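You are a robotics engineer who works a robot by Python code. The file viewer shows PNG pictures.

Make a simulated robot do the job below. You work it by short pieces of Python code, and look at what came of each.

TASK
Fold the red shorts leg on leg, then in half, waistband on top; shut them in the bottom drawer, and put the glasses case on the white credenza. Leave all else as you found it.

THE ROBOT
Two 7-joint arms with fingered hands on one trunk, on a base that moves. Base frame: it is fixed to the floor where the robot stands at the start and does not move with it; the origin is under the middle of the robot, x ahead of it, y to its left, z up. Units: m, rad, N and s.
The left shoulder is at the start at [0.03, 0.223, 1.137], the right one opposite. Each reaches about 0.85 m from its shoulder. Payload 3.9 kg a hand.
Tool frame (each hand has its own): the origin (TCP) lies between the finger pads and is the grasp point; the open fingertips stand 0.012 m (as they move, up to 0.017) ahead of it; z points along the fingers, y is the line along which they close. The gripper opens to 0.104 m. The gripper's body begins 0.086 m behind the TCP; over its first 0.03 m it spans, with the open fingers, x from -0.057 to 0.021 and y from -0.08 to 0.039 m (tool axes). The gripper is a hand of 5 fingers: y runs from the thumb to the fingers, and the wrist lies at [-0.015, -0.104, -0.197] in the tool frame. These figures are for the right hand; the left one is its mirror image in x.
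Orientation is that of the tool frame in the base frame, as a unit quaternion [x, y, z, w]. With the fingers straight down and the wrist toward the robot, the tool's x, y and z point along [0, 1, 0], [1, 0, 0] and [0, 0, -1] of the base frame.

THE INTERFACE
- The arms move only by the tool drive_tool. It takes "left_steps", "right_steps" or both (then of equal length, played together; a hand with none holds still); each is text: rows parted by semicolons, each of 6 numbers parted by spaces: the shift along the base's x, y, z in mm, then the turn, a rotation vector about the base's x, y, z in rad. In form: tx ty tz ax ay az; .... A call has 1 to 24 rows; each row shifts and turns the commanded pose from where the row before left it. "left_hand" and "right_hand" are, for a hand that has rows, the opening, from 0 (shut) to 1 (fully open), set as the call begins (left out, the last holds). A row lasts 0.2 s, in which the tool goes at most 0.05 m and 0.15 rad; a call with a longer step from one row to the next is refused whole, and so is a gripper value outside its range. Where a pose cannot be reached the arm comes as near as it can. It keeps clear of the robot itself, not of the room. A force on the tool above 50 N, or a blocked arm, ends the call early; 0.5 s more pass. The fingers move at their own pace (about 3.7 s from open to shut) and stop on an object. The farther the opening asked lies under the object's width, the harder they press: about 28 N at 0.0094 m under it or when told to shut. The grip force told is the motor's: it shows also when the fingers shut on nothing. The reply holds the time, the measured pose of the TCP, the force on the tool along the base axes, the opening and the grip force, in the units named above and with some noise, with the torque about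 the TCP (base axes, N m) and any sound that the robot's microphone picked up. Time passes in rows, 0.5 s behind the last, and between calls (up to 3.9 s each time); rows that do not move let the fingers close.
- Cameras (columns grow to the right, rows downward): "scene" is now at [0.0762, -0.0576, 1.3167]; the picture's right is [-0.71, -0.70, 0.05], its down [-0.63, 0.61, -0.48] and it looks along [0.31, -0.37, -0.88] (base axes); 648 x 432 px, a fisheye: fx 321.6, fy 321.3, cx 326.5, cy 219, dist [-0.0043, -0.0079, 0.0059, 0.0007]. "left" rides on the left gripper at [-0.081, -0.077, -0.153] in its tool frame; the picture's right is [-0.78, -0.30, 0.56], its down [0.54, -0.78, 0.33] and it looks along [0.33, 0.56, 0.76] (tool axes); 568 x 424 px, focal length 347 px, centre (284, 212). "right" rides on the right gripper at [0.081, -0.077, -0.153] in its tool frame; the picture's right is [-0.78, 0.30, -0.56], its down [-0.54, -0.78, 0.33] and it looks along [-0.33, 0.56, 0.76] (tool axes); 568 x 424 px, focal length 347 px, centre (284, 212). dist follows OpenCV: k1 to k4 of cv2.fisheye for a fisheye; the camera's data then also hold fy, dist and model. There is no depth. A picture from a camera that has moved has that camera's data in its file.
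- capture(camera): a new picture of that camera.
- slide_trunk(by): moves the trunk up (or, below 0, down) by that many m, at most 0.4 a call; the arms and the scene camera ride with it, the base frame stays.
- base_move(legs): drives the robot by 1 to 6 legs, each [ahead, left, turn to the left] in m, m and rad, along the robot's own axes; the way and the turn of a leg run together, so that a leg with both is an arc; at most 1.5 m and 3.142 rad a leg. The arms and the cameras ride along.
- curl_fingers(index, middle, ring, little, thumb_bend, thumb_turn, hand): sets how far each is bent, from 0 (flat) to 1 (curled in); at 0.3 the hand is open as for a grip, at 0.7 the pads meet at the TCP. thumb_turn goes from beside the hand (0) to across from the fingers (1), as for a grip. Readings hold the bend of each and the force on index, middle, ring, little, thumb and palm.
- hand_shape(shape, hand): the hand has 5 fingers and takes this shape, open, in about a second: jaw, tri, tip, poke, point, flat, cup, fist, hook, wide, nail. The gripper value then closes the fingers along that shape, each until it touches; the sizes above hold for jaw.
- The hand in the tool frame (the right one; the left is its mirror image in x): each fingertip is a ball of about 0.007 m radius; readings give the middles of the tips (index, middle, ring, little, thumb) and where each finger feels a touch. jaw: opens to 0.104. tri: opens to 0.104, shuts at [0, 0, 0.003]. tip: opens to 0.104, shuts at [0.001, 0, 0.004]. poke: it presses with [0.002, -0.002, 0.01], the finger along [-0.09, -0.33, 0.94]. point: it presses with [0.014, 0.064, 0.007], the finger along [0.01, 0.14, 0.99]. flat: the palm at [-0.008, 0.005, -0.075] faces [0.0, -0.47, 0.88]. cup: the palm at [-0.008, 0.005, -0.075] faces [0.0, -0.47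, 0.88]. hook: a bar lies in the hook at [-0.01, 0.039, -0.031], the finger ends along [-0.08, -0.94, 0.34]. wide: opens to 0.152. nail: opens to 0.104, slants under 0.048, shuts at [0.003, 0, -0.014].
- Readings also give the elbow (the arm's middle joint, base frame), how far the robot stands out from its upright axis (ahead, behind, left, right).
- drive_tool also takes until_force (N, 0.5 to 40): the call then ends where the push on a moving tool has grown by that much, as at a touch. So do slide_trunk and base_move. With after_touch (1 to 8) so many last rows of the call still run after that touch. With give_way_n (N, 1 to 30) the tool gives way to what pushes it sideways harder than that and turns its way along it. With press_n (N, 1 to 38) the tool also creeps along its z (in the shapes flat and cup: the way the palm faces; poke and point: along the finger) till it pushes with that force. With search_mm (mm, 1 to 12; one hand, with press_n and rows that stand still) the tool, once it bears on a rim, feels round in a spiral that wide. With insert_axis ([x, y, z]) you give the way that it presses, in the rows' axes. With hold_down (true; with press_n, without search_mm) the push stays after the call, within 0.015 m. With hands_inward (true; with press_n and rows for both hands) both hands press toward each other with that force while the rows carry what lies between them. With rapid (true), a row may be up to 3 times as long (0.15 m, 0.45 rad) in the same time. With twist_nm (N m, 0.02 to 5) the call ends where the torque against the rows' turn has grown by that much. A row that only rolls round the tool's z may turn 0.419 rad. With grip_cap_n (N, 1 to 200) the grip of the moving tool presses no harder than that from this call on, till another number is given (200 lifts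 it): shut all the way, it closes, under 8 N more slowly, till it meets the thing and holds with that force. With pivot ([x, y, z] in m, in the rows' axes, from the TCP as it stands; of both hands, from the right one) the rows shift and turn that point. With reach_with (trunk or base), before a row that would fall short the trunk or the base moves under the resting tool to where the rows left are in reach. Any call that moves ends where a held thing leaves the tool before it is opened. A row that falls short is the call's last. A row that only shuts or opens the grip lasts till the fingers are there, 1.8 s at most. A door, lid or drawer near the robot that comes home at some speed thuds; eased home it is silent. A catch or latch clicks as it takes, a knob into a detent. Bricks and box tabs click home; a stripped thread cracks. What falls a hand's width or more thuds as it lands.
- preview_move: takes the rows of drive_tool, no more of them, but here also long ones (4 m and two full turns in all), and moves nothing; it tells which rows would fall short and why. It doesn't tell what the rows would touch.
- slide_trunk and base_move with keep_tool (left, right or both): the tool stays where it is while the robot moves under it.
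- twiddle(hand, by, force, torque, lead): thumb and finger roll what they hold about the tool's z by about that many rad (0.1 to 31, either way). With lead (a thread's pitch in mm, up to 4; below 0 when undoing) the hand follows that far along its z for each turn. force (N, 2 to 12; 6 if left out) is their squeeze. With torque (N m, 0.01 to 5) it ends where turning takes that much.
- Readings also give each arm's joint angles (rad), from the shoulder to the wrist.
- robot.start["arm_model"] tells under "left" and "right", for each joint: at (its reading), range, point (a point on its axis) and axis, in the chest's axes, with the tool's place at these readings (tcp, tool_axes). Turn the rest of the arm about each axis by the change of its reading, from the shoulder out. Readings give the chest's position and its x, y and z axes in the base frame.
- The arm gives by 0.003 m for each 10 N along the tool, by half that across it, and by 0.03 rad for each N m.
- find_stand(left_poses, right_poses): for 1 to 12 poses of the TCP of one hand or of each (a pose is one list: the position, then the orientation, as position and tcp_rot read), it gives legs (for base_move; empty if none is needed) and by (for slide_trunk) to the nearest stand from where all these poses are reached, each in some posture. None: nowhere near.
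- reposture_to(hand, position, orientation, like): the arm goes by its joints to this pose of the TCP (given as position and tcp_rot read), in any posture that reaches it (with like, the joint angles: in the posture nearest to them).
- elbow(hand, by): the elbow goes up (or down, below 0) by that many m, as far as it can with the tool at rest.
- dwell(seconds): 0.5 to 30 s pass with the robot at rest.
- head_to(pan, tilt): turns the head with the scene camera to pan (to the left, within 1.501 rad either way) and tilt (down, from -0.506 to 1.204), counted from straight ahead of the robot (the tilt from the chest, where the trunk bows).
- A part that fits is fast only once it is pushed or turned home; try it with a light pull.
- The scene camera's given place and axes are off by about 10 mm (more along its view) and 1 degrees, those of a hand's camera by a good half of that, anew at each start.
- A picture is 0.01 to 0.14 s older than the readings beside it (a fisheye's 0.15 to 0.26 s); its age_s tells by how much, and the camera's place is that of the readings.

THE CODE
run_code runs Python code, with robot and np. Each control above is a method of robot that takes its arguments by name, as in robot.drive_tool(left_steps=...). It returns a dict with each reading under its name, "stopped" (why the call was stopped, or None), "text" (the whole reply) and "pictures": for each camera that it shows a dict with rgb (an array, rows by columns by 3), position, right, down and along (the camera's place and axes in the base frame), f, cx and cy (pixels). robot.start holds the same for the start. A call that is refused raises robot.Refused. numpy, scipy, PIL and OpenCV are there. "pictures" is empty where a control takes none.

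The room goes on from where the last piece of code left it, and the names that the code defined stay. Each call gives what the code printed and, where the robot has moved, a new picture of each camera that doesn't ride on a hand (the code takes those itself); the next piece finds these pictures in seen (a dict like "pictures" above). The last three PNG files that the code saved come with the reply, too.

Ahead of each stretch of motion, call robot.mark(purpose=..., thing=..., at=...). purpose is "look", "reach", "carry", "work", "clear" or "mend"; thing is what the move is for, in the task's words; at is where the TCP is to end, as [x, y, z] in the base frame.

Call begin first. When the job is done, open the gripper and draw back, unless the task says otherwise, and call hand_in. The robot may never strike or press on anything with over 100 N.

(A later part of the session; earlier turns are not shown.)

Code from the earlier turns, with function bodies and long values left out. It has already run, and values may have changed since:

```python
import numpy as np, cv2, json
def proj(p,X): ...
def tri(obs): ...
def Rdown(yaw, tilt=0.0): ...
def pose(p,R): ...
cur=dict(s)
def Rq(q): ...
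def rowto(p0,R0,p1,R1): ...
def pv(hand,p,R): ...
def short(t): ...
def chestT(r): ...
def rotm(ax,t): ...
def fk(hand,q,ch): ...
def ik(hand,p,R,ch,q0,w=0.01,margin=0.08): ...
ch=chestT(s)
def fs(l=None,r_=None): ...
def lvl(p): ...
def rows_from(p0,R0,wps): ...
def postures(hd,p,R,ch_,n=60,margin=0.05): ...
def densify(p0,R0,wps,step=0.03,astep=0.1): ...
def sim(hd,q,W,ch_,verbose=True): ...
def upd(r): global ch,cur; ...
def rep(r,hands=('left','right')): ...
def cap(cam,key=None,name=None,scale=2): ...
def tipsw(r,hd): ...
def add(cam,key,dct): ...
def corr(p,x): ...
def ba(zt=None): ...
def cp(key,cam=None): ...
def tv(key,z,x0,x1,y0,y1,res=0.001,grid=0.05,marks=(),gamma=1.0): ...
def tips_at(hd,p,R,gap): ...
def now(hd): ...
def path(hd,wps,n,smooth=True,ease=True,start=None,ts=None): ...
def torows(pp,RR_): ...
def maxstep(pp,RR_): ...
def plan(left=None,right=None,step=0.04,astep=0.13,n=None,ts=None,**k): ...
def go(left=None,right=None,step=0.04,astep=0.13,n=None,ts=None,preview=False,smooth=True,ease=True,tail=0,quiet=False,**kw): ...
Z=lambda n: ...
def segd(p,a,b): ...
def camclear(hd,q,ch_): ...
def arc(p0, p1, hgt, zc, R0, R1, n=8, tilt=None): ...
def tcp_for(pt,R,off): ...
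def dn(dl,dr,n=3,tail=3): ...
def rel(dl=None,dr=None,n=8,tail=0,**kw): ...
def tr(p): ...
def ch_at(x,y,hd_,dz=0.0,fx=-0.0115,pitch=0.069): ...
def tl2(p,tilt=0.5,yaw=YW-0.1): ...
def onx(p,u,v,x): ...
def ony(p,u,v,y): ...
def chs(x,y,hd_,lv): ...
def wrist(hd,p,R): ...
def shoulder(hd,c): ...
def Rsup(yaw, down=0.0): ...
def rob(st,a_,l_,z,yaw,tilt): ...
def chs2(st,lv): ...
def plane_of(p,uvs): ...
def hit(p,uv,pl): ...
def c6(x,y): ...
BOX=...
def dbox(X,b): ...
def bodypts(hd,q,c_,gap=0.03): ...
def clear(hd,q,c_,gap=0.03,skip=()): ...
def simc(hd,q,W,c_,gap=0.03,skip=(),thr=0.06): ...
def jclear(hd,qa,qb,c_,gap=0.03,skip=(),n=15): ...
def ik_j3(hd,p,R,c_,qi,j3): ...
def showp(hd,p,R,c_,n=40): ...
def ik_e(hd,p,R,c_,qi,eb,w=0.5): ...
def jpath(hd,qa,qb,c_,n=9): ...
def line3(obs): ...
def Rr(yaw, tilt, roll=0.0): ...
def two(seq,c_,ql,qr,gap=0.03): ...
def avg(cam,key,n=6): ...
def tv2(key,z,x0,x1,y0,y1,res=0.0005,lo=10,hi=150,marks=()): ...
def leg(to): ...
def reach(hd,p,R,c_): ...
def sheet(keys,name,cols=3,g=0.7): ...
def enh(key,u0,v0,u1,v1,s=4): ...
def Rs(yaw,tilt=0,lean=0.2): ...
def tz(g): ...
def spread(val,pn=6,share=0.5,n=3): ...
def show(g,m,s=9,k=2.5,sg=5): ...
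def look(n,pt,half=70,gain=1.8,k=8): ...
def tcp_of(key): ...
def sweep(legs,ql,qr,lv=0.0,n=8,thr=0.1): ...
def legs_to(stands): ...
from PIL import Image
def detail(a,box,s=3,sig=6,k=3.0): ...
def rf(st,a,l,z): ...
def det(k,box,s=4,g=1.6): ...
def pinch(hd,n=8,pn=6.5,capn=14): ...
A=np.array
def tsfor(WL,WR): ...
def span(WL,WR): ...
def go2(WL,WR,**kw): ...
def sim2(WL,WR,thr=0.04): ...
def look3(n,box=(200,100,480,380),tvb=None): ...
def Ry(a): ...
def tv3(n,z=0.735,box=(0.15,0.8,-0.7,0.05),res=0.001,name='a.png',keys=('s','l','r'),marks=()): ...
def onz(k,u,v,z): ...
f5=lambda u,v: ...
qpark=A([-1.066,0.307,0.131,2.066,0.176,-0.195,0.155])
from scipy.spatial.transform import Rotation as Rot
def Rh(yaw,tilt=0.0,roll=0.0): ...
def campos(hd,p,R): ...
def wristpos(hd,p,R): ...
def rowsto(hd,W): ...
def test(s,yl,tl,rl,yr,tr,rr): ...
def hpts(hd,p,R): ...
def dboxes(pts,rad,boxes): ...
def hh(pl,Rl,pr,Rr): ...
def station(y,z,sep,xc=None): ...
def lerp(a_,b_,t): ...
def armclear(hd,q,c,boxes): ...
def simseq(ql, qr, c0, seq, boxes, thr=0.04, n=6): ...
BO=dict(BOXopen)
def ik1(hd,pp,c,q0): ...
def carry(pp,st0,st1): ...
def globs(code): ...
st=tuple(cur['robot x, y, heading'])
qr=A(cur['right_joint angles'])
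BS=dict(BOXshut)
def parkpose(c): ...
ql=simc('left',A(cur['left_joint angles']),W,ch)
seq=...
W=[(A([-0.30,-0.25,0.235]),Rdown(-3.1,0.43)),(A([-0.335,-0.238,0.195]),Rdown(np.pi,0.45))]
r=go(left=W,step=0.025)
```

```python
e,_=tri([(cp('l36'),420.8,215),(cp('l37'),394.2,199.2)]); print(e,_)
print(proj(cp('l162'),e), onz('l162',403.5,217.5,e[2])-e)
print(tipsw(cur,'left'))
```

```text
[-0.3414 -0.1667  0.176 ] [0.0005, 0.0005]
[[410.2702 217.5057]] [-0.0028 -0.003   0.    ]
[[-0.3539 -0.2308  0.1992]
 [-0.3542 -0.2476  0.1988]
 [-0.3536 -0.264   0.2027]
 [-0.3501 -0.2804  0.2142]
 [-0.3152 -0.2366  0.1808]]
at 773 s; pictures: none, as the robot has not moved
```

```python
r=go(left=[(A([-0.351,-0.239,0.172]),Rdown(np.pi,0.45)),(A([-0.353,-0.239,0.16]),Rdown(np.pi,0.45))],step=0.01)
r=rel(dl=[0,0,0],n=6,left_hand=0.0,grip_cap_n=28)
if not r['stopped'] and abs(r['left_force'][0])<15:
    robot.mark(purpose='work',thing='bottom drawer',at=[0.025,-0.241,0.16])
    r=go(left=[(A([-0.32,-0.239,0.16]),Rdown(np.pi,0.45))],step=0.008)
    avg('left','l163',4)
    Image.fromarray(det('l163',(0,0,568,424),1.5,1.8)).save('a.png')
```

```text
t 774.5 stopped None {'left_touch': [None, [0.0116, 0.0548, -0.0292], None, None, None], "left joints allow a turn about the tool's z of": [4.538, -1.222], 'stops so far': '2, the hardest at 69 N'}
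left p [-0.3528, -0.2387, 0.161] q [-0.689, 0.69, 0.157, -0.159] F [1.0, 0.6, -0.2] gap 0.0267 grip 0.0 ff [0.0, 0.5, 0.1, 0.0, 0.1, 0.0]
     j [0.747, 0.473, -0.925, 0.812, -0.017, 0.49, 0.517] elbow [-0.007, -0.174, 0.535]
base [-0.0658, 0.2438, -2.443] chest [-0.154, 0.1699, 0.845] trunk [0.0, 0.391] out [0.59, 0.47, 0.43, 0.37]
t 776.7 stopped None {'left_mean force': [-2.19, 0.21, 0.12], 'left_touch': [[-0.0082, 0.009, -0.0119], None, [0.0278, 0.0054, -0.0075], [0.0417, 0.0085, -0.0114], [-0.0014, -0.0032, -0.0082]], 'right_mean force': [0.88, -0.61, -0.32], "left joints allow a turn about the tool's z of": [4.538, -1.222], 'stops so far': '2, the hardest at 69 N'}
left p [-0.3547, -0.2386, 0.1598] q [-0.688, 0.69, 0.157, -0.158] F [-4.6, -0.6, -0.2] gap 0.0 grip 27.2 ff [18.2, 0.0, 3.3, 1.6, 28.4, 0.1]
     j [0.752, 0.468, -0.93, 0.803, -0.019, 0.49, 0.518] elbow [-0.01, -0.174, 0.535]
base [-0.0659, 0.2437, -2.443] chest [-0.1544, 0.1696, 0.8449] trunk [0.0, 0.391] out [0.58, 0.47, 0.43, 0.37]
t 778.3 stopped None {'left_touch': [[-0.0081, 0.0081, -0.0118], None, [0.0277, 0.0059, -0.0072], [0.0416, 0.0092, -0.0119], [-0.0006, -0.0031, -0.0075]], "left joints allow a turn about the tool's z of": [4.363, -1.222], 'stops so far': '2, the hardest at 69 N'}
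left p [-0.3197, -0.2389, 0.1597] q [-0.689, 0.689, 0.16, -0.158] F [-3.0, -0.8, -0.1] gap 0.0 grip 27.8 ff [17.1, 0.0, 3.1, 1.7, 28.1, 0.1]
     j [0.684, 0.525, -0.901, 0.855, -0.005, 0.527, 0.501] elbow [0.017, -0.174, 0.539]
base [-0.0658, 0.2438, -2.443] chest [-0.154, 0.1697, 0.845] trunk [0.0, 0.391] out [0.56, 0.47, 0.45, 0.37]
at 778 s; pictures: scene, a.png
```

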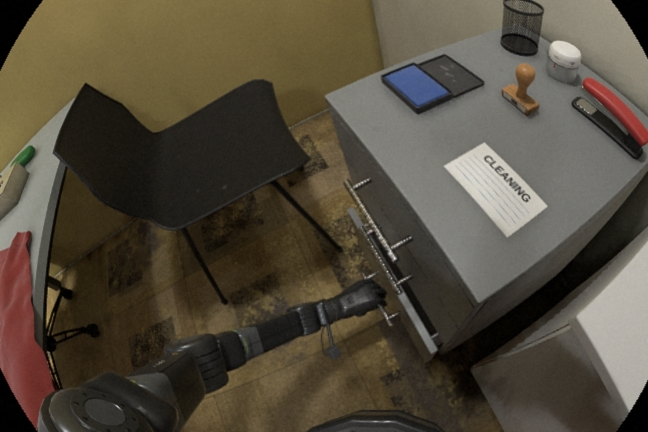

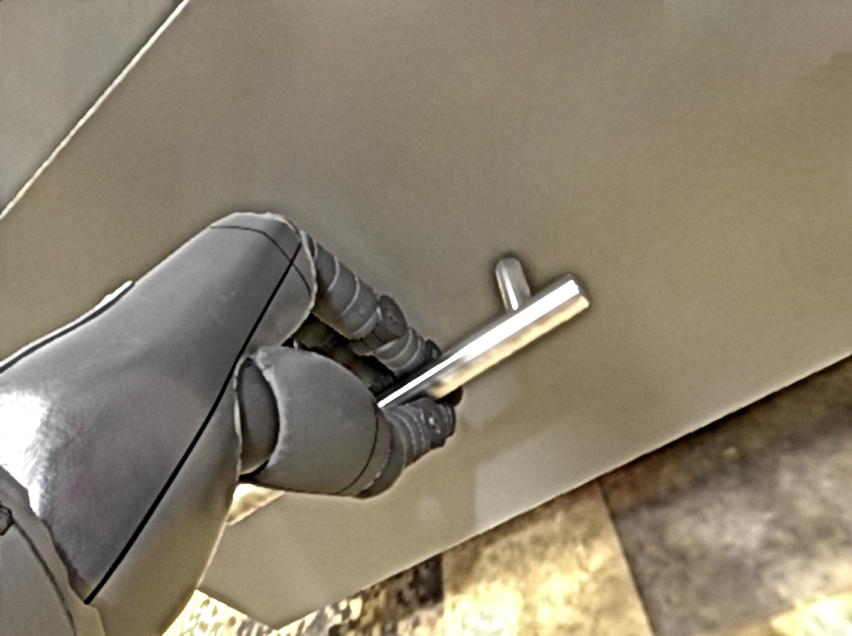

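```python
W=[(A([-0.15,-0.24,0.16]),Rdown(np.pi,0.42)),(A([0.015,-0.241,0.16]),Rdown(np.pi,0.33))]
q_=simc('left',A(cur['left_joint angles']),W+[(A([0.065,-0.241,0.16]),Rdown(np.pi,0.28))],ch,skip=('cab','h3'))
r=go(left=W,step=0.03)
if not r['stopped'] and abs(r['left_force'][0])<8:
    r=go(left=[(A([0.065,-0.241,0.16]),Rdown(np.pi,0.28))],step=0.006,until_force=6,ease=False)
avg('left','l164',4); avg('scene','s164',8)
Image.fromarray(det('s164',(100,150,500,432),3,1.8)).save('a.png')
```

```text
[-0.15 -0.24  0.16] [ 0.38  0.74 -0.78  0.95  0.07  0.72  0.4 ] err 0.0 elb [ 0.12 -0.17  0.57] {}
    [ 0.015 -0.241  0.16 ] [ 0.2   0.82 -0.74  0.75  0.11  0.99  0.36] err 0.0 elb [ 0.16 -0.16  0.6 ] {}
    [ 0.065 -0.241  0.16 ] [ 0.17  0.83 -0.75  0.65  0.11  1.07  0.36] err 0.0 elb [ 0.17 -0.16  0.6 ] {'table': (0.058, 'upper')}
t 782.4 stopped None {'left_touch': [[-0.0081, 0.0072, -0.011], None, [0.0281, 0.0052, -0.0083], [0.0423, 0.0081, -0.0132], [-0.0013, -0.0022, -0.0067]], "left joints allow a turn about the tool's z of": [3.491, -1.745], 'stops so far': '2, the hardest at 69 N'}
left p [0.0158, -0.2413, 0.1601] q [0.697, -0.697, -0.117, 0.118] F [-0.7, -0.6, -3.0] gap 0.0 grip 28.4 ff [14.0, 0.1, 1.7, 1.6, 28.5, 0.0]
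     j [0.192, 0.817, -0.719, 0.74, 0.093, 1.007, 0.367] elbow [0.16, -0.158, 0.6]
base [-0.0658, 0.2438, -2.443] chest [-0.1527, 0.1695, 0.845] trunk [0.0, 0.391] out [0.39, 0.47, 0.6, 0.37]
t 784.8 stopped stopped in row 9 (left hand): the force on the tool changed by as much as was asked; the commanded pose now lies on the row's line, as far along as the tool got {'left_touch': [[-0.0073, 0.0063, -0.0114], None, [0.0274, 0.0039, -0.0079], [0.0428, 0.0074, -0.0131], [-0.0007, -0.0042, -0.0078]], "left joints allow a turn about the tool's z of": [3.491, -1.745], 'stops so far': '2, the hardest at 69 N', 'stopped in row 9 (left hand)': "the force on the tool changed by as much as was asked; the commanded pose now lies on the row's line, as far along as the tool got"}
left p [0.0494, -0.2413, 0.1601] q [-0.699, 0.7, 0.102, -0.106] F [-2.2, -0.1, -0.1] gap 0.0 grip 28.5 ff [16.7, 0.1, 1.4, 2.3, 28.9, 0.1]
     j [0.168, 0.824, -0.717, 0.684, 0.089, 1.045, 0.363] elbow [0.165, -0.156, 0.603]
base [-0.0658, 0.2437, -2.443] chest [-0.1526, 0.1695, 0.8451] trunk [0.0, 0.391] out [0.39, 0.47, 0.62, 0.37]
at 785 s; pictures: scene, a.png
```

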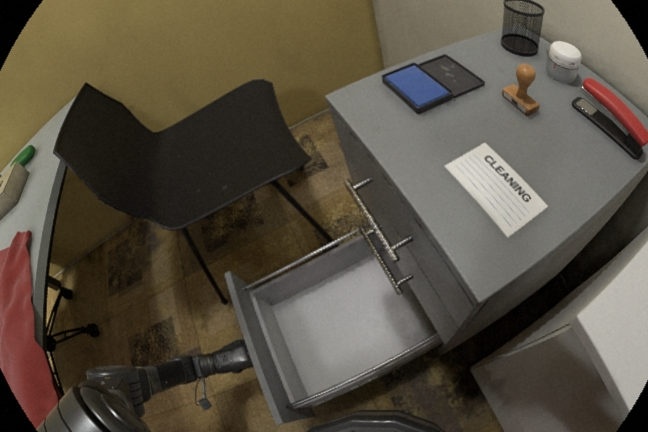

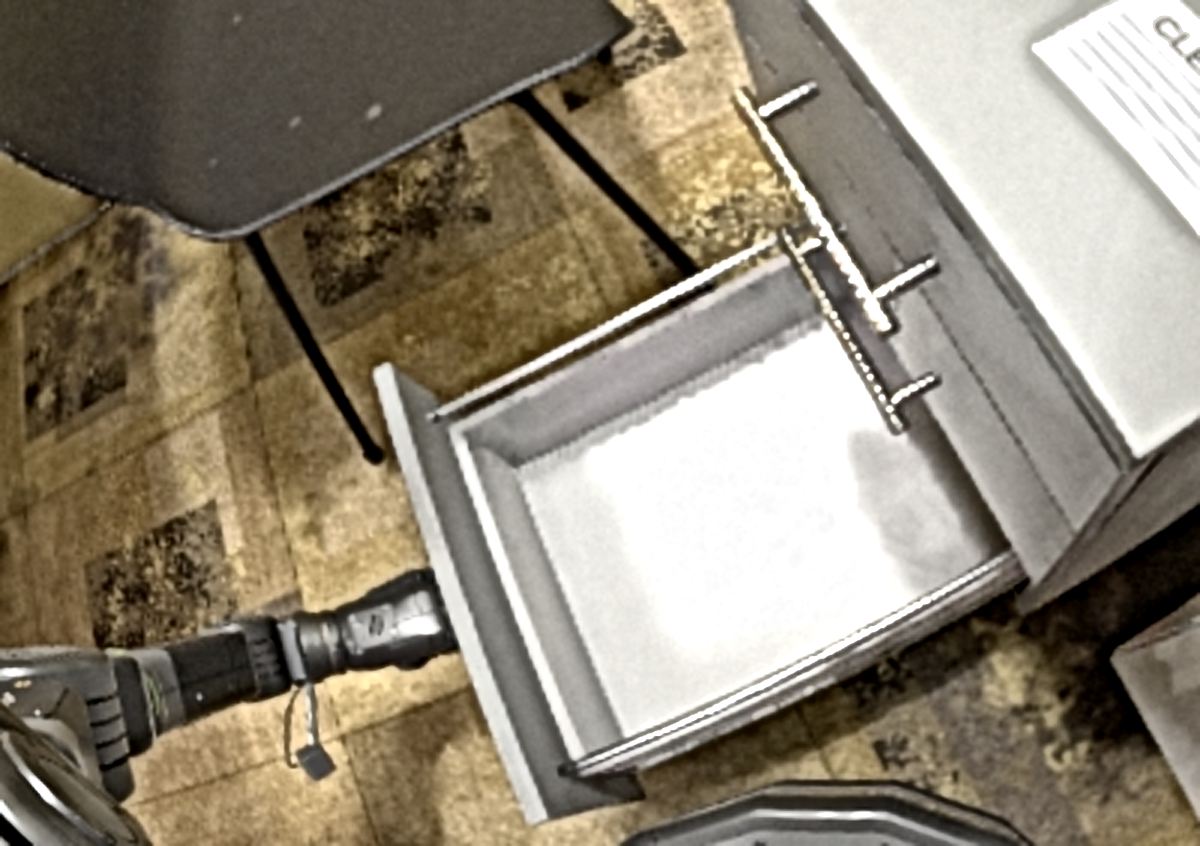

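```python
f3=lambda u,v:(100+u/3,150+v/3)
print('front top outer',onz('s164',*f3(374,372),0.30),onz('s164',*f3(530,824),0.30))
print('floor',onz('s164',*f3(520,468),0.072),onz('s164',*f3(822,320),0.072),onz('s164',*f3(622,735),0.072))
print('rails',onz('s164',*f3(435,418),0.244),onz('s164',*f3(780,238),0.244),onz('s164',*f3(565,770),0.244),onz('s164',*f3(1012,552),0.244))
print('h2',onz('s164',*f3(785,235),0.402),onz('s164',*f3(901,428),0.402),'h1',onz('s164',*f3(740,92),0.57),onz('s164',*f3(888,328),0.57))
BO['dfront']=((-0.006,-0.466,0.04),(0.013,-0.046,0.3)); BO['dinner']=((-0.019,-0.44,0.04),(-0.006,-0.075,0.2))
BO['dnear']=((-0.39,-0.089,0.04),(-0.006,-0.075,0.245)); BO['dfar']=((-0.39,-0.435,0.04),(-0.006,-0.418,0.245)); BO['dback']=((-0.45,-0.43,0.04),(-0.434,-0.08,0.245))
BO['cloth']=((0.195,-0.32,0.69),(0.5,-0.05,0.75))
BOX.clear(); BOX.update(BO)
W=[(A([0.062,-0.243,0.205]),Rdown(np.pi,0.28)),(A([0.07,-0.29,0.29]),Rdown(-2.8,0.25)),(A([0.03,-0.35,0.36]),Rdown(-2.45,0.3)),(A([-0.08,-0.40,0.40]),Rdown(-2.2,0.35)),(A([-0.16,-0.40,0.45]),Rdown(-2.2,0.35))]
q_=simc('left',A(cur['left_joint angles']),W,ch,thr=0.08)
```

```text
front top outer [ 0.0146 -0.4645  0.3   ] [ 0.015  -0.0475  0.3   ]
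floor [-0.02   -0.4183  0.072 ] [-0.3783 -0.4094  0.072 ] [-0.0128 -0.1122  0.072 ]
rails [-0.0083 -0.4248  0.244 ] [-0.3662 -0.4245  0.244 ] [-0.0074 -0.083   0.244 ] [-0.3972 -0.0819  0.244 ]
h2 [-0.3532 -0.3366  0.402 ] [-0.3533 -0.1714  0.402 ] h1 [-0.3548 -0.3384  0.57  ] [-0.3532 -0.1709  0.57  ]
    [ 0.062 -0.243  0.205] [-0.04  0.99 -0.63  1.    0.2   0.93  0.32] err 0.0 elb [ 0.21 -0.17  0.66] {'table': (-0.009, 'upper'), 'dfront': (0.006, 'hand'), 'dinner': (0.031, 'hand'), 'cloth': (-0.03, 'upper')}
    [ 0.07 -0.29  0.29] [-0.58  1.18 -0.19  1.44  0.69  0.71  0.2 ] err 0.0 elb [ 0.24 -0.19  0.75] {'table': (-0.055, 'upper'), 'tleg': (0.074, 'upper'), 'dfront': (0.014, 'hand'), 'dinner': (0.049, 'hand'), 'cloth': (-0.06, 'upper')}
    [ 0.03 -0.35  0.36] [-0.84  1.02  0.36  1.76  0.99  0.35  0.07] err 0.0 elb [ 0.27 -0.14  0.77] {'table': (-0.053, 'fore'), 'tleg': (0.046, 'upper'), 'dfront': (0.022, 'hand'), 'cloth': (-0.053, 'fore')}
    [-0.08 -0.4   0.4 ] [-0.19  0.47  0.51  1.99  0.62 -0.47  0.06] err 0.0 elb [ 0.2  -0.03  0.6 ] {'table': (-0.06, 'upper'), 'tleg': (-0.025, 'upper'), 'dfront': (0.052, 'hand'), 'seat': (0.078, 'hand'), 'cloth': (-0.06, 'upper')}
    [-0.16 -0.4   0.45] [ 0.05  0.4   0.44  2.15  0.4  -0.8   0.16] err 0.0 elb [ 0.15 -0.05  0.55] {'table': (0.054, 'upper'), 'tleg': (0.051, 'upper'), 'seat': (0.078, 'hand'), 'cloth': (0.022, 'upper')}
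at 785 s; pictures: none, as the robot has not moved
```

```python
pL,RL=now('left'); q0=A(cur['left_joint angles'])
def nullstep(hd,q,c,dq):
    p0,R0,_=fk(hd,q,c); J=[]
    for i in range(7):
        e_=np.zeros(7); e_[i]=1e-5; p1,R1,_=fk(hd,q+e_,c); J.append(np.r_[(p1-p0)/1e-5,Rot.from_matrix(R1@R0.T).as_rotvec()/1e-5])
    n_=np.linalg.svd(A(J).T)[2][-1]
    if fk(hd,q+n_*1e-3,c)[2][3][2]>fk(hd,q,c)[2][3][2]: n_=-n_
    return ik1(hd,(p0,R0),c,q+n_*dq)
def lower_elbow(hd,q,c,by,show=False):
    z0=fk(hd,q,c)[2][3][2]
    for i in range(200):
        qn=nullstep(hd,q,c,0.05); en=fk(hd,qn,c)[2][3]
        if en[2]>=fk(hd,q,c)[2][3][2]-1e-5: break
        q=qn
        if show and i%8==0: print(np.round(q,2),np.round(en,3))
        if z0-en[2]>=by: break
    return q
q1=lower_elbow('left',q0,ch,0.09,True); print(np.round(q1,2),np.round(fk('left',q1,ch)[2][3],3))
W=[(A([0.062,-0.243,0.205]),Rdown(np.pi,0.28)),(A([0.07,-0.29,0.29]),Rdown(-2.8,0.25)),(A([0.03,-0.35,0.36]),Rdown(-2.45,0.3)),(A([-0.08,-0.40,0.40]),Rdown(-2.2,0.35)),(A([-0.16,-0.40,0.45]),Rdown(-2.2,0.35))]
q_=simc('left',q1,W,ch,thr=0.08)
```

```text
[ 0.16  0.82 -0.68  0.68  0.06  1.04  0.37] [ 0.168 -0.156  0.601]
[ 0.1   0.75 -0.42  0.68 -0.21  1.05  0.47] [ 0.171 -0.137  0.594]
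[ 0.07  0.67 -0.16  0.68 -0.49  1.08  0.56] [ 0.17  -0.117  0.584]
[ 0.07  0.59  0.09  0.68 -0.78  1.13  0.64] [ 0.164 -0.099  0.573]
[ 0.09  0.5   0.34  0.68 -1.06  1.21  0.71] [ 0.151 -0.083  0.56 ]
[ 0.14  0.42  0.59  0.68 -1.34  1.3   0.75] [ 0.134 -0.072  0.546]
[ 0.2   0.35  0.84  0.68 -1.62  1.4   0.76] [ 0.113 -0.066  0.534]
[ 0.29  0.3   1.09  0.68 -1.89  1.51  0.74] [ 0.09  -0.068  0.523]
[ 0.38  0.26  1.35  0.68 -2.17  1.6   0.69] [ 0.067 -0.076  0.516]
[ 0.47  0.26  1.6   0.68 -2.44  1.67  0.62] [ 0.046 -0.09   0.513]
[ 0.51  0.26  1.69  0.68 -2.55  1.7   0.59] [ 0.039 -0.097  0.513]
    [ 0.062 -0.243  0.205] [ 0.52  0.16  1.7   1.   -2.54  1.87  0.71] err 0.0 elb [ 0.02 -0.08  0.5 ] {'dfront': (0.006, 'hand'), 'dinner': (0.031, 'hand')}
    [ 0.07 -0.29  0.29] [ 0.64  0.08  1.84  1.44 -2.5   1.98  1.09] err 0.0 elb [-0.03 -0.08  0.5 ] {'dfront': (0.014, 'hand'), 'dinner': (0.049, 'hand')}
    [ 0.03 -0.35  0.36] [ 0.89  0.01  1.9   1.76 -2.55  1.92  1.4 ] err 0.0 elb [-0.1  -0.11  0.51] {'dfront': (0.022, 'hand')}
    [-0.08 -0.4   0.4 ] [ 1.19 -0.24  1.83  1.99 -2.71  1.62  1.55] err 0.0 elb [-0.22 -0.1   0.56] {'dfront': (0.052, 'hand'), 'seat': (0.078, 'hand')}
    [-0.16 -0.4   0.45] [ 1.28 -0.37  1.68  2.11 -2.83  1.6   1.66] err 0.013 elb [-0.26 -0.08  0.59] {'cab': (0.065, 'upper'), 'h1': (0.056, 'upper'), 'seat': (0.073, 'hand')}
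at 785 s; pictures: none, as the robot has not moved
```

```python
W=[(A([0.06,-0.243,0.195]),Rdown(np.pi,0.32)),(A([0.075,-0.32,0.26]),Rdown(-2.75,0.35)),(A([0.04,-0.40,0.335]),Rdown(-2.35,0.4)),(A([-0.05,-0.43,0.37]),Rdown(-2.1,0.4)),(A([-0.14,-0.42,0.37]),Rdown(-2.1,0.4))]
for by in (0.04,0.055,0.07):
    q1=lower_elbow('left',q0,ch,by); print(by,np.round(q1,2),np.round(fk('left',q1,ch)[2][3],3))
    q_=simc('left',q1,W,ch,thr=0.07)
```

```text
0.04 [ 0.09  0.51  0.31  0.68 -1.02  1.2   0.7 ] [ 0.153 -0.085  0.562]
    [ 0.06  -0.243  0.195] [-0.05  0.53  0.36  0.88 -0.99  1.2   0.79] err 0.0 elb [ 0.18 -0.07  0.58] {'table': (0.058, 'upper'), 'tleg': (0.057, 'upper'), 'dfront': (0.006, 'hand'), 'dinner': (0.029, 'hand'), 'cloth': (0.023, 'upper')}
    [ 0.075 -0.32   0.26 ] [-0.21  0.51  0.55  1.15 -0.86  0.96  1.1 ] err 0.0 elb [ 0.21 -0.04  0.61] {'table': (0.027, 'upper'), 'tleg': (0.029, 'upper'), 'dfront': (0.015, 'hand'), 'dinner': (0.043, 'hand'), 'cloth': (-0.005, 'upper')}
    [ 0.04  -0.4    0.335] [-0.32  0.54  0.58  1.53 -0.85  0.43  1.51] err 0.0 elb [ 0.23 -0.03  0.63] {'table': (0.002, 'upper'), 'tleg': (0.009, 'upper'), 'dfront': (0.019, 'hand'), 'cloth': (-0.027, 'upper')}
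    [-0.05 -0.43  0.37] [-0.35  0.85  0.25  1.83 -0.62 -0.33  1.67] err 0.0 elb [ 0.24 -0.12  0.67] {'table': (-0.039, 'upper'), 'tleg': (-0.004, 'upper'), 'dfront': (0.03, 'hand'), 'seat': (0.052, 'hand'), 'cloth': (-0.06, 'upper')}
    [-0.14 -0.42  0.37] [-0.06  0.91 -0.05  1.89 -0.48 -0.59  1.54] err 0.0 elb [ 0.21 -0.16  0.65] {'table': (-0.035, 'upper'), 'tleg': (0.03, 'upper'), 'seat': (0.055, 'hand'), 'cloth': (-0.055, 'upper')}
0.055 [ 0.14  0.42  0.59  0.68 -1.34  1.3   0.75] [ 0.134 -0.072  0.546]
    [ 0.06  -0.243  0.195] [ 0.02  0.41  0.63  0.88 -1.31  1.33  0.85] err 0.0 elb [ 0.16 -0.05  0.56] {'dfront': (0.006, 'hand'), 'dinner': (0.029, 'hand'), 'cloth': (0.05, 'upper')}
    [ 0.075 -0.32   0.26 ] [-0.08  0.37  0.8   1.15 -1.22  1.13  1.22] err 0.0 elb [ 0.17 -0.02  0.57] {'tleg': (0.06, 'fore'), 'dfront': (0.015, 'hand'), 'dinner': (0.043, 'hand'), 'cloth': (0.039, 'upper')}
    [ 0.04  -0.4    0.335] [-0.12  0.32  0.81  1.53 -1.37  0.71  1.77] err 0.0 elb [ 0.18 -0.    0.57] {'table': (0.068, 'upper'), 'tleg': (0.062, 'fore'), 'dfront': (0.019, 'hand'), 'cloth': (0.041, 'upper')}
    [-0.05 -0.43  0.37] [ 0.09  0.14  0.77  1.82 -2.23  0.62  2.54] err 0.0 elb [0.1  0.01 0.53] {'table': (0.069, 'upper'), 'tleg': (0.068, 'upper'), 'dfront': (0.03, 'hand'), 'seat': (0.052, 'hand'), 'cloth': (0.045, 'upper')}
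    [-0.14 -0.42  0.37] [ 0.27 -0.03  0.69  1.89 -2.56  0.68  2.63] err 0.0 elb [0.02 0.02 0.5 ] {'seat': (0.055, 'hand')}
0.07 [ 0.22  0.34  0.9   0.68 -1.68  1.43  0.75] [ 0.107 -0.066  0.531]
    [ 0.06  -0.243  0.195] [ 0.14  0.3   0.94  0.88 -1.65  1.5   0.87] err 0.0 elb [ 0.12 -0.04  0.54] {'dfront': (0.006, 'hand'), 'dinner': (0.029, 'hand')}
    [ 0.075 -0.32   0.26 ] [ 0.11  0.24  1.1   1.15 -1.59  1.37  1.26] err 0.0 elb [ 0.12 -0.02  0.54] {'dfront': (0.015, 'hand'), 'dinner': (0.043, 'hand')}
    [ 0.04  -0.4    0.335] [ 0.18  0.12  1.15  1.53 -1.75  1.09  1.77] err 0.0 elb [ 0.08 -0.    0.52] {'dfront': (0.019, 'hand')}
    [-0.05 -0.43  0.37] [ 0.37 -0.08  1.06  1.82 -2.25  0.92  2.2 ] err 0.0 elb [-0.    0.01  0.5 ] {'dfront': (0.03, 'hand'), 'seat': (0.052, 'hand')}
    [-0.14 -0.42  0.37] [ 0.49 -0.23  0.95  1.89 -2.5   0.87  2.26] err 0.0 elb [-0.07  0.02  0.5 ] {'seat': (0.055, 'hand')}
at 785 s; pictures: none, as the robot has not moved
```

```python
def mind(hd,q,c,skip=()):
    d=clear(hd,q,c,0.03,skip); k_=min(d,key=lambda x:d[x][0]); return k_,d[k_]
for by in (0.055,0.065):
    q1=lower_elbow('left',q0,ch,by)
    for W in ([(A([0.06,-0.243,0.195]),Rdown(np.pi,0.32)),(A([0.08,-0.31,0.25]),Rdown(-2.6,0.45)),(A([0.075,-0.39,0.315]),Rdown(-2.0,0.6)),(A([0.04,-0.43,0.35]),Rdown(-1.62,0.6)),(A([-0.04,-0.42,0.36]),Rdown(-1.6,0.35)),(A([-0.14,-0.40,0.36]),Rdown(-1.85,0.2))],
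              [(A([0.06,-0.243,0.195]),Rdown(np.pi,0.32)),(A([0.08,-0.30,0.23]),Rdown(-2.4,0.4)),(A([0.085,-0.37,0.27]),Rdown(-1.8,0.4)),(A([0.07,-0.41,0.33]),Rdown(-1.5,0.3)),(A([-0.02,-0.41,0.36]),Rdown(-1.6,0.2)),(A([-0.14,-0.40,0.36]),Rdown(-1.85,0.2))]):
        print(by); q_=simc('left',q1,W,ch,thr=0.06)
```

```text
0.055
    [ 0.06  -0.243  0.195] [ 0.02  0.41  0.63  0.88 -1.31  1.33  0.85] err 0.0 elb [ 0.16 -0.05  0.56] {'dfront': (0.006, 'hand'), 'dinner': (0.029, 'hand'), 'cloth': (0.05, 'upper')}
    [ 0.08 -0.31  0.25] [-0.06  0.27  0.87  1.09 -1.13  1.13  1.12] err 0.0 elb [0.16 0.   0.56] {'dfront': (0.016, 'hand'), 'dinner': (0.041, 'hand'), 'cloth': (0.049, 'upper')}
    [ 0.075 -0.39   0.315] [-0.01  0.04  0.97  1.48 -1.14  0.59  1.42] err 0.0 elb [0.11 0.05 0.54] {'dfront': (0.041, 'hand')}
    [ 0.04 -0.43  0.35] [-0.13  0.21  0.55  1.74 -0.98 -0.3   1.58] err 0.0 elb [0.16 0.03 0.56] {'dfront': (0.038, 'hand')}
    [-0.04 -0.42  0.36] [-0.11  0.49  0.27  1.94 -0.39 -0.82  1.27] err 0.0 elb [ 0.19 -0.05  0.58] {'table': (0.053, 'upper'), 'tleg': (0.05, 'upper'), 'dfront': (0.033, 'hand'), 'cloth': (0.02, 'upper')}
    [-0.14 -0.4   0.36] [ 0.07  0.66  0.05  1.97 -0.12 -0.93  1.09] err 0.0 elb [ 0.17 -0.12  0.58] {'table': (0.054, 'upper'), 'tleg': (0.053, 'upper'), 'cloth': (0.019, 'upper')}
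0.055
    [ 0.06  -0.243  0.195] [ 0.02  0.41  0.63  0.88 -1.31  1.33  0.85] err 0.0 elb [ 0.16 -0.05  0.56] {'dfront': (0.006, 'hand'), 'dinner': (0.029, 'hand'), 'cloth': (0.05, 'upper')}
    [ 0.08 -0.3   0.23] [-0.06  0.15  0.88  1.18 -1.16  0.93  1.19] err 0.0 elb [0.14 0.04 0.55] {'dfront': (0.014, 'hand'), 'dinner': (0.04, 'hand'), 'cloth': (0.05, 'upper')}
    [ 0.085 -0.37   0.27 ] [-0.14  0.12  0.71  1.53 -1.43  0.16  1.91] err 0.0 elb [0.14 0.06 0.56] {'dfront': (0.043, 'hand')}
    [ 0.07 -0.41  0.33] [-0.37  0.65  0.32  1.82 -0.44 -0.71  1.66] err 0.0 elb [ 0.24 -0.06  0.65] {'table': (-0.014, 'upper'), 'tleg': (-0.002, 'upper'), 'dfront': (0.052, 'hand'), 'cloth': (-0.048, 'upper')}
    [-0.02 -0.41  0.36] [-0.26  0.83  0.2   1.97 -0.17 -0.92  1.52] err 0.0 elb [ 0.23 -0.12  0.66] {'table': (-0.022, 'upper'), 'tleg': (-0.002, 'upper'), 'dfront': (0.031, 'hand'), 'cloth': (-0.054, 'upper')}
    [-0.14 -0.4   0.36] [ 0.07  0.85 -0.1   1.97 -0.15 -0.96  1.34] err 0.0 elb [ 0.18 -0.16  0.62] {'table': (-0.013, 'upper'), 'tleg': (0.037, 'upper'), 'dfront': (0.057, 'hand'), 'cloth': (-0.043, 'upper')}
0.065
    [ 0.06  -0.243  0.195] [ 0.1   0.33  0.84  0.88 -1.55  1.45  0.87] err 0.0 elb [ 0.13 -0.04  0.54] {'dfront': (0.006, 'hand'), 'dinner': (0.029, 'hand')}
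    [ 0.08 -0.31  0.25] [ 0.06  0.19  1.08  1.09 -1.38  1.27  1.17] err 0.0 elb [0.12 0.   0.54] {'dfront': (0.016, 'hand'), 'dinner': (0.041, 'hand')}
    [ 0.075 -0.39   0.315] [ 0.17 -0.05  1.21  1.48 -1.44  0.8   1.52] err 0.0 elb [0.05 0.04 0.52] {'dfront': (0.041, 'hand')}
    [ 0.04 -0.43  0.35] [ 0.41 -0.24  1.24  1.74 -2.06  0.48  2.01] err 0.0 elb [-0.05  0.04  0.5 ] {'dfront': (0.038, 'hand')}
    [-0.04 -0.42  0.36] [ 0.64 -0.37  1.23  1.94 -2.83  0.73  2.49] err 0.0 elb [-0.13  0.03  0.52] {'dfront': (0.033, 'hand')}
    [-0.14 -0.4   0.36] [ 0.62 -0.37  1.05  1.95 -2.83  0.93  2.45] err 0.014 elb [-0.13  0.03  0.52] {}
0.065
    [ 0.06  -0.243  0.195] [ 0.1   0.33  0.84  0.88 -1.55  1.45  0.87] err 0.0 elb [ 0.13 -0.04  0.54] {'dfront': (0.006, 'hand'), 'dinner': (0.029, 'hand')}
    [ 0.08 -0.3   0.23] [ 0.07  0.07  1.11  1.18 -1.43  1.09  1.25] err 0.0 elb [0.1  0.03 0.53] {'dfront': (0.014, 'hand'), 'dinner': (0.04, 'hand')}
    [ 0.085 -0.37   0.27 ] [ 0.17 -0.12  1.15  1.53 -1.8   0.58  1.86] err 0.0 elb [0.04 0.06 0.52] {'dfront': (0.043, 'hand')}
    [ 0.07 -0.41  0.33] [ 0.54 -0.22  1.37  1.82 -2.67  0.76  2.49] err 0.0 elb [-0.07  0.01  0.5 ] {'dfront': (0.052, 'hand')}
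    [-0.02 -0.41  0.36] [ 0.93 -0.35  1.59  1.97 -2.83  1.02  2.18] err 0.008 elb [-0.19 -0.03  0.54] {'dfront': (0.031, 'hand')}
    [-0.14 -0.4   0.36] [ 0.62 -0.37  1.05  1.95 -2.83  0.93  2.45] err 0.014 elb [-0.13  0.03  0.52] {'dfront': (0.053, 'hand')}
at 785 s; pictures: none, as the robot has not moved
```

```python
W=[(A([0.06,-0.243,0.195]),Rdown(np.pi,0.32)),(A([0.08,-0.31,0.25]),Rdown(-2.6,0.45)),(A([0.075,-0.385,0.33]),Rdown(-2.15,0.55))]
T1=(A([-0.13,-0.41,0.40]),Rdown(-1.9,0.3))
qn=ik1('left',T1,ch,[0.5,0.3,-0.3,1.9,-0.1,-0.9,0.7]); print(np.round(qn,2),np.round(fk('left',qn,ch)[2][3],3))
qn2=lower_elbow('left',qn,ch,0.2); print(np.round(qn2,2),np.round(fk('left',qn2,ch)[2][3],3))
for by in (0.055,0.065,0.075):
    q1=lower_elbow('left',q0,ch,by); qb=simc('left',q1,W,ch,thr=0.06)
    print({k_:v for k_,v in jclear('left',qb,qn2,ch).items() if v[0]<0.08},[np.round(fk('left',qb+(qn2-qb)*t_,ch)[0],2).tolist() for t_ in(0.2,0.4,0.6,0.8)])
```

```text
[ 0.03  0.45  0.29  2.06 -0.05 -0.83  0.74] [ 0.156 -0.058  0.559]
[ 0.36 -0.15  0.73  2.06  0.21 -0.9  -0.24] [-0.024  0.03   0.501]
    [ 0.06  -0.243  0.195] [ 0.02  0.41  0.63  0.88 -1.31  1.33  0.85] err 0.0 elb [ 0.16 -0.05  0.56] {'dfront': (0.006, 'hand'), 'dinner': (0.029, 'hand'), 'cloth': (0.05, 'upper')}
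    [ 0.08 -0.31  0.25] [-0.06  0.27  0.87  1.09 -1.13  1.13  1.12] err 0.0 elb [0.16 0.   0.56] {'dfront': (0.016, 'hand'), 'dinner': (0.041, 'hand'), 'cloth': (0.049, 'upper')}
    [ 0.075 -0.385  0.33 ] [-0.09  0.14  0.94  1.5  -1.17  0.68  1.51] err 0.0 elb [0.14 0.04 0.56] {'dfront': (0.041, 'hand')}
{'dfront': (0.063, 'hand'), 'seat': (0.033, 'hand'), 'back': (0.056, 'hand')} [[0.06, -0.44, 0.38], [0.05, -0.47, 0.4], [0.03, -0.47, 0.4], [-0.04, -0.45, 0.39]]
    [ 0.06  -0.243  0.195] [ 0.1   0.33  0.84  0.88 -1.55  1.45  0.87] err 0.0 elb [ 0.13 -0.04  0.54] {'dfront': (0.006, 'hand'), 'dinner': (0.029, 'hand')}
    [ 0.08 -0.31  0.25] [ 0.06  0.19  1.08  1.09 -1.38  1.27  1.17] err 0.0 elb [0.12 0.   0.54] {'dfront': (0.016, 'hand'), 'dinner': (0.041, 'hand')}
    [ 0.075 -0.385  0.33 ] [ 0.1   0.03  1.17  1.5  -1.46  0.9   1.59] err 0.0 elb [0.08 0.04 0.53] {'dfront': (0.041, 'hand')}
{'dfront': (0.068, 'hand'), 'seat': (0.021, 'hand'), 'back': (0.037, 'hand')} [[0.06, -0.45, 0.4], [0.06, -0.48, 0.44], [0.04, -0.48, 0.43], [-0.02, -0.46, 0.4]]
    [ 0.06  -0.243  0.195] [ 0.19  0.27  1.06  0.88 -1.79  1.56  0.86] err 0.0 elb [ 0.11 -0.04  0.53] {'dfront': (0.006, 'hand'), 'dinner': (0.029, 'hand')}
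    [ 0.08 -0.31  0.25] [ 0.2   0.14  1.31  1.09 -1.63  1.43  1.18] err 0.0 elb [ 0.09 -0.01  0.52] {'dfront': (0.016, 'hand'), 'dinner': (0.041, 'hand')}
    [ 0.075 -0.385  0.33 ] [ 0.3  -0.03  1.42  1.5  -1.69  1.13  1.59] err 0.0 elb [0.03 0.01 0.5 ] {'dfront': (0.041, 'hand')}
{'dfront': (0.074, 'hand'), 'seat': (0.011, 'hand'), 'back': (0.021, 'hand')} [[0.07, -0.46, 0.42], [0.08, -0.49, 0.47], [0.07, -0.5, 0.46], [-0.01, -0.47, 0.42]]
at 785 s; pictures: none, as the robot has not moved
```

```python
W=[(A([0.06,-0.243,0.195]),Rdown(np.pi,0.32)),(A([0.08,-0.29,0.25]),Rdown(-2.6,0.42)),(A([0.07,-0.335,0.325]),Rdown(-2.2,0.5))]
T1=(A([-0.17,-0.36,0.38]),Rdown(-2.05,0.3))
qn=ik1('left',T1,ch,[0.5,0.3,-0.3,1.9,-0.1,-0.9,0.7]); qn2=lower_elbow('left',qn,ch,0.045); print(np.round(qn2,2),np.round(fk('left',qn2,ch)[2][3],3))
q1=lower_elbow('left',q0,ch,0.06); qb=simc('left',q1,W,ch,thr=0.06)
print({k_:v for k_,v in jclear('left',qb,qn2,ch).items() if v[0]<0.08},[np.round(fk('left',qb+(qn2-qb)*t_,ch)[0],2).tolist() for t_ in(0.2,0.4,0.6,0.8)])
st=tuple(cur['robot x, y, heading']); c_1=chs2(st,-0.1)
pr=lambda c: fk('right',qpark,c)[:2]
seq=[(chs2(st,-0.2),(T1[0]+A([0,0,0.082]),T1[1]),pr(chs2(st,-0.2))),(c_1,(T1[0]+A([0,0,0.17]),T1[1]),pr(c_1)),(None,(A([-0.22,-0.32,0.72]),Rdown(-2.4,0.3)),pr(c_1)),(None,(A([-0.27,-0.29,0.85]),Rdown(-2.7,0.3)),pr(c_1))]
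ql_,qr_,_=simseq(qn2,ik1('right',pr(ch),ch,qpark),ch,seq,BO,thr=0.06)
```

```text
[ 0.16 -0.05  0.47  2.08  0.18 -0.77 -0.06] [0.041 0.048 0.514]
    [ 0.06  -0.243  0.195] [ 0.05  0.37  0.72  0.88 -1.41  1.38  0.86] err 0.0 elb [ 0.15 -0.04  0.55] {'dfront': (0.006, 'hand'), 'dinner': (0.029, 'hand'), 'cloth': (0.058, 'upper')}
    [ 0.08 -0.29  0.25] [-0.05  0.19  0.95  1.17 -1.26  1.16  1.18] err 0.0 elb [0.14 0.02 0.55] {'dfront': (0.015, 'hand'), 'dinner': (0.041, 'hand'), 'cloth': (0.058, 'upper')}
    [ 0.07  -0.335  0.325] [-0.1  -0.    1.02  1.59 -1.32  0.8   1.56] err 0.0 elb [0.12 0.08 0.55] {'dfront': (0.039, 'hand')}
{'dfront': (0.053, 'hand'), 'seat': (0.065, 'hand')} [[0.04, -0.4, 0.38], [0.01, -0.43, 0.41], [-0.02, -0.44, 0.4], [-0.08, -0.42, 0.39]]
   l [-0.17  -0.36   0.462] [ 0.29 -0.04  0.45  1.91  0.13 -0.71 -0.07] mrg 0.36 err 0.000 elb [0.04 0.05 0.61]
   r [-0.217  0.513  0.43 ] [-1.07  0.31  0.13  2.07  0.18 -0.2   0.15] mrg 0.09 err 0.000 elb [-0.12  0.62  0.93]
      hh 0.599 {}
   l [-0.17 -0.36  0.55] [ 0.08 -0.06  0.46  1.65  0.05 -0.66 -0.12] mrg 0.34 err 0.000 elb [0.04 0.05 0.72]
   r [-0.34   0.41   0.517] [-1.04  0.16  0.23  2.07  0.73 -0.27 -0.49] mrg 0.11 err 0.000 elb [-0.05  0.62  0.89]
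      hh 0.569 {'rh:cred': 0.057}
   l [-0.22 -0.32  0.72] [ 0.16  0.11  0.33  2.09  0.3  -1.25 -0.2 ] mrg 0.43 err 0.000 elb [ 0.05 -0.01  0.72]
   r [-0.34   0.41   0.517] [-1.04  0.16  0.23  2.07  0.73 -0.27 -0.49] mrg 0.11 err 0.000 elb [-0.05  0.62  0.89]
      hh 0.555 {'rh:cred': 0.057}
   l [-0.27 -0.29  0.85] [ 0.5   0.24  0.24  2.15  0.53 -1.67 -0.2 ] mrg 0.34 err 0.000 elb [-0.   -0.1   0.76]
   r [-0.34   0.41   0.517] [-1.04  0.16  0.23  2.07  0.73 -0.27 -0.49] mrg 0.11 err 0.000 elb [-0.05  0.62  0.89]
      hh 0.563 {'rh:cred': 0.057}
at 785 s; pictures: none, as the robot has not moved
```

```python
c_0=chs2(st,0)
seq=[(chs2(st,-0.2),(T1[0]+A([0,0,0.082]),T1[1]),pr(chs2(st,-0.2))),(c_1,(T1[0]+A([0,0,0.17]),T1[1]),pr(c_1)),(c_0,(T1[0]+A([0,0,0.252]),T1[1]),pr(c_0)),(None,(A([-0.27,-0.34,0.82]),Rdown(-2.5,0.3)),pr(c_0)),(None,(A([-0.40,-0.32,0.93]),Rdown(-2.9,0.25)),pr(c_0))]
ql_,qr_,_=simseq(qn2,qpark,ch,seq,BO,thr=0.06)
S1=(0.07,0.255,-1.2)
lg=legs_to([(-0.02,0.255,-2.0),S1]); print(lg)
cS=sweep(lg,ql_,qpark,n=4)
cS=chs2(S1,0)
PRa=(A([0.30,-0.25,0.87]),Rh(-1.25,0.1,0.1))
for q0_ in ([0.8,0.0,-0.6,1.4,0,-1.3,0.8],[0.9,0.3,-1.0,1.4,0.3,-1.3,0.9]):
    qa=ik1('right',PRa,cS,q0_); print(np.round(qa,2),np.round(fk('right',qa,cS)[2][3],2),{k_:v for k_,v in jclear('right',qpark,qa,cS).items() if v[0]<0.1},[np.round(fk('right',qpark+(qa-qpark)*t_,cS)[0],2).tolist() for t_ in(0,0.2,0.4,0.6,0.8)])
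```

```text
l [-0.17  -0.36   0.462] [ 0.29 -0.04  0.45  1.91  0.13 -0.71 -0.07] mrg 0.36 err 0.000 elb [0.04 0.05 0.61]
   r [-0.217  0.513  0.43 ] [-1.07  0.31  0.13  2.07  0.18 -0.2   0.15] mrg 0.09 err 0.000 elb [-0.12  0.62  0.93]
      hh 0.599 {}
   l [-0.17 -0.36  0.55] [ 0.08 -0.06  0.46  1.65  0.05 -0.66 -0.12] mrg 0.34 err 0.000 elb [0.04 0.05 0.72]
   r [-0.34   0.41   0.517] [-1.04  0.16  0.23  2.07  0.73 -0.27 -0.49] mrg 0.11 err 0.000 elb [-0.05  0.62  0.89]
      hh 0.569 {'rh:cred': 0.057}
   l [-0.17  -0.36   0.632] [ 0.07 -0.06  0.47  1.6   0.04 -0.63 -0.13] mrg 0.34 err 0.000 elb [0.04 0.05 0.81]
   r [-0.348  0.403  0.612] [-1.04  0.16  0.23  2.07  0.73 -0.27 -0.49] mrg 0.11 err 0.000 elb [-0.05  0.62  0.98]
      hh 0.565 {'rh:cred': 0.051}
   l [-0.27 -0.34  0.82] [ 0.3   0.14  0.26  1.9   0.34 -1.24 -0.26] mrg 0.54 err 0.000 elb [ 0.02 -0.04  0.83]
   r [-0.348  0.403  0.612] [-1.04  0.16  0.23  2.07  0.73 -0.27 -0.49] mrg 0.11 err 0.000 elb [-0.05  0.62  0.98]
      hh 0.561 {'rh:cred': 0.051}
   l [-0.4  -0.32  0.93] [ 0.78  0.15  0.06  1.59  0.51 -1.5  -0.39] mrg 0.51 err 0.000 elb [-0.08 -0.13  0.91]
   r [-0.348  0.403  0.612] [-1.04  0.16  0.23  2.07  0.73 -0.27 -0.49] mrg 0.11 err 0.000 elb [-0.05  0.62  0.98]
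      hh 0.588 {'rh:cred': 0.051}
[[-0.03703622414320227, 0.02983959182865573, 0.44300000000000006], [-0.0026993664361429502, 0.09240614989052821, 0.8]]
[-0.05  0.24 -2.33] L [-0.32 -0.35  0.93] {} R [-0.35  0.37  0.61] {'cred': (0.037, 'hand')}
[-0.04  0.25 -2.22] L [-0.24 -0.38  0.93] {} R [-0.35  0.34  0.61] {'cred': (0.036, 'hand')}
[-0.03  0.25 -2.11] L [-0.16 -0.39  0.93] {} R [-0.35  0.31  0.61] {'cred': (0.039, 'hand')}
[-0.02  0.26 -2.  ] L [-0.08 -0.4   0.93] {} R [-0.34  0.28  0.61] {'cred': (0.047, 'hand')}
[ 0.    0.25 -1.8 ] L [ 0.07 -0.4   0.93] {'cloth': (0.095, 'upper')} R [-0.32  0.21  0.61] {'cred': (0.072, 'hand')}
[ 0.03  0.25 -1.6 ] L [ 0.22 -0.38  0.93] {'cloth': (0.099, 'upper')} R [-0.28  0.14  0.61] {}
[ 0.05  0.25 -1.4 ] L [ 0.37 -0.32  0.93] {'backL': (0.063, 'upper')} R [-0.23  0.09  0.61] {}
[ 0.07  0.26 -1.2 ] L [ 0.5  -0.24  0.93] {'backL': (0.036, 'upper')} R [-0.17  0.04  0.61] {}
[ 0.78 -0.05 -0.69  1.61 -0.03 -1.58  0.79] [-0.02 -0.05  0.9 ] {'table': (0.004, 'hand'), 'cloth': (-0.012, 'hand')} [[-0.17, 0.04, 0.61], [-0.06, -0.03, 0.58], [0.06, -0.1, 0.6], [0.17, -0.17, 0.66], [0.25, -0.22, 0.75]]
[ 0.98  0.13 -0.98  1.61  0.23 -1.55  1.07] [-0.05 -0.11  0.95] {'table': (-0.007, 'hand'), 'tleg': (0.099, 'hand'), 'cloth': (-0.012, 'hand')} [[-0.17, 0.04, 0.61], [-0.03, -0.03, 0.59], [0.1, -0.1, 0.62], [0.21, -0.15, 0.68], [0.28, -0.2, 0.77]]
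at 785 s; pictures: none, as the robot has not moved
```

```python
robot.mark(purpose='clear',thing='bottom drawer',at=[0.07,-0.335,0.325])
r=rel(dl=[0,0,0],n=4,left_hand=0.25)
r=robot.elbow(hand='left',by=-0.06); upd(r); rep(r,('left',))
q_=simc('left',A(cur['left_joint angles']),W,ch,thr=0.06)
```

```text
t 787.1 stopped None {'left_mean force': [1.57, 0.29, -1.57], 'left_touch': [None, [0.012, 0.0572, -0.0303], None, None, None], 'right_mean force': [0.78, -0.66, -0.37], "left joints allow a turn about the tool's z of": [3.491, -1.745], 'stops so far': '2, the hardest at 69 N'}
left p [0.0505, -0.2413, 0.1621] q [-0.699, 0.7, 0.101, -0.101] F [2.1, 0.4, 0.4] gap 0.0285 grip 0.1 ff [0.0, 1.8, 0.1, 0.1, 0.1, 0.0]
     j [0.157, 0.836, -0.717, 0.707, 0.093, 1.03, 0.368] elbow [0.168, -0.157, 0.607]
base [-0.0659, 0.2438, -2.443] chest [-0.1527, 0.1701, 0.8452] trunk [0.0, 0.391] out [0.39, 0.47, 0.62, 0.37]
t 789.1 stopped None {'stops so far': '2, the hardest at 69 N'}
left p [0.0497, -0.2413, 0.1621] q [0.7, -0.7, -0.1, 0.1] F [0.7, 0.5, -0.1] gap 0.0276 grip 0.0 ff [0.0, 0.1, 0.0, 0.0, 0.0, 0.0]
     j [0.11, 0.44, 0.524, 0.712, -1.272, 1.269, 0.763] elbow [0.139, -0.069, 0.552]
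base [-0.0658, 0.2438, -2.443] chest [-0.1529, 0.1702, 0.8451] trunk [0.0, 0.391] out [0.39, 0.47, 0.62, 0.37]
    [ 0.06  -0.243  0.195] [ 0.    0.44  0.57  0.87 -1.24  1.3   0.84] err 0.0 elb [ 0.16 -0.05  0.56] {'dfront': (0.006, 'hand'), 'dinner': (0.029, 'hand'), 'cloth': (0.045, 'upper')}
    [ 0.08 -0.29  0.25] [-0.14  0.26  0.8   1.17 -1.07  1.05  1.12] err 0.0 elb [0.17 0.02 0.57] {'tleg': (0.053, 'fore'), 'dfront': (0.015, 'hand'), 'dinner': (0.041, 'hand'), 'cloth': (0.042, 'upper')}
    [ 0.07  -0.335  0.325] [-0.22  0.1   0.86  1.59 -1.1   0.64  1.46] err 0.0 elb [0.16 0.08 0.58] {'tleg': (0.056, 'fore'), 'dfront': (0.039, 'hand'), 'cloth': (0.059, 'upper')}
at 789 s; pictures: scene
```

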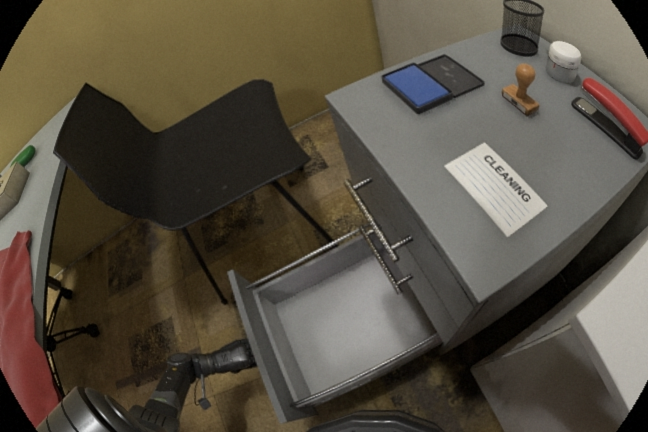

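```python
W=[(A([0.057,-0.242,0.175]),Rdown(np.pi,0.3)),(A([0.066,-0.245,0.20]),Rdown(-3.08,0.34)),(A([0.085,-0.29,0.25]),Rdown(-2.6,0.42)),(A([0.07,-0.335,0.325]),Rdown(-2.2,0.5))]
r=go(left=W,step=0.025)
qb=A(cur['left_joint angles'])
print({k_:v for k_,v in jclear('left',qb,qn2,ch).items() if v[0]<0.08},[np.round(fk('left',qb+(qn2-qb)*t_,ch)[0],2).tolist() for t_ in(0.2,0.4,0.6,0.8)])
```

```text
t 792.1 stopped None {"left joints allow a turn about the tool's z of": [4.014, -3.84], 'stops so far': '2, the hardest at 69 N'}
left p [0.0705, -0.3355, 0.3237] q [0.921, -0.301, -0.075, 0.235] F [-0.1, 0.4, -0.4] gap 0.027 grip 0.1 ff [0.0, 0.0, 0.0, 0.0, 0.0, 0.0]
     j [-0.216, 0.101, 0.859, 1.571, -1.096, 0.649, 1.454] elbow [0.157, 0.076, 0.58]
base [-0.0659, 0.2438, -2.443] chest [-0.1524, 0.1709, 0.8461] trunk [0.0, 0.391] out [0.39, 0.47, 0.59, 0.37]
{'dfront': (0.048, 'hand')} [[0.04, -0.39, 0.36], [0.01, -0.42, 0.38], [-0.03, -0.42, 0.38], [-0.09, -0.4, 0.37]]
at 792 s; pictures: scene
```

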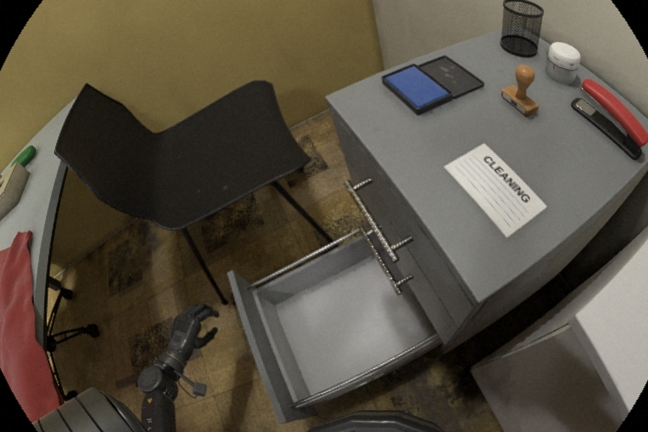

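```python
robot.mark(purpose='reach',thing='red shorts',at=[0.468,-0.30,0.747])
r=robot.reposture_to(hand='left',position=list(T1[0]),orientation=list(Rot.from_matrix(T1[1]).as_quat()),like=list(qn2)); upd(r); rep(r,('left',))
if r['left_elbow'][0]<0.08:
    r=robot.slide_trunk(by=0.085); upd(r); rep(r)
```

```text
t 795.4 stopped None {'stops so far': '2, the hardest at 69 N'}
left p [-0.1698, -0.3606, 0.3795] q [0.961, -0.235, -0.036, 0.144] F [0.0, 0.1, -0.5] gap 0.027 grip 0.1 ff [0.0, 0.0, 0.0, 0.1, 0.0, 0.1]
     j [0.141, -0.009, 0.456, 2.075, 0.18, -0.766, -0.014] elbow [0.051, 0.043, 0.515]
base [-0.0659, 0.2438, -2.443] chest [-0.1539, 0.1703, 0.8445] trunk [0.0, 0.391] out [0.51, 0.47, 0.46, 0.37]
t 797.1 stopped None {'stops so far': '2, the hardest at 69 N'}
left p [-0.1692, -0.3601, 0.4637] q [0.96, -0.236, -0.034, 0.146] F [0.1, 0.1, 0.0] gap 0.027 grip 0.1 ff [0.1, 0.0, 0.0, 0.0, 0.1, 0.1]
     j [0.065, 0.052, 0.368, 1.871, 0.065, -0.693, 0.094] elbow [0.07, 0.034, 0.622]
right p [-0.3462, 0.4058, 0.4393] q [0.906, -0.42, -0.021, 0.045] F [0.5, -0.6, -0.2] gap 0.0322 grip 0.1 ff [0.0, 0.0, 0.1, 0.0, 0.0, 0.0]
     j [-1.035, 0.276, 0.161, 2.101, 0.29, -0.01, 0.023] elbow [-0.11, 0.618, 0.859]
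base [-0.0659, 0.2437, -2.443] chest [-0.112, 0.2051, 0.9542] trunk [-0.085, 0.306] out [0.51, 0.45, 0.46, 0.38]
at 797 s; pictures: scene
```

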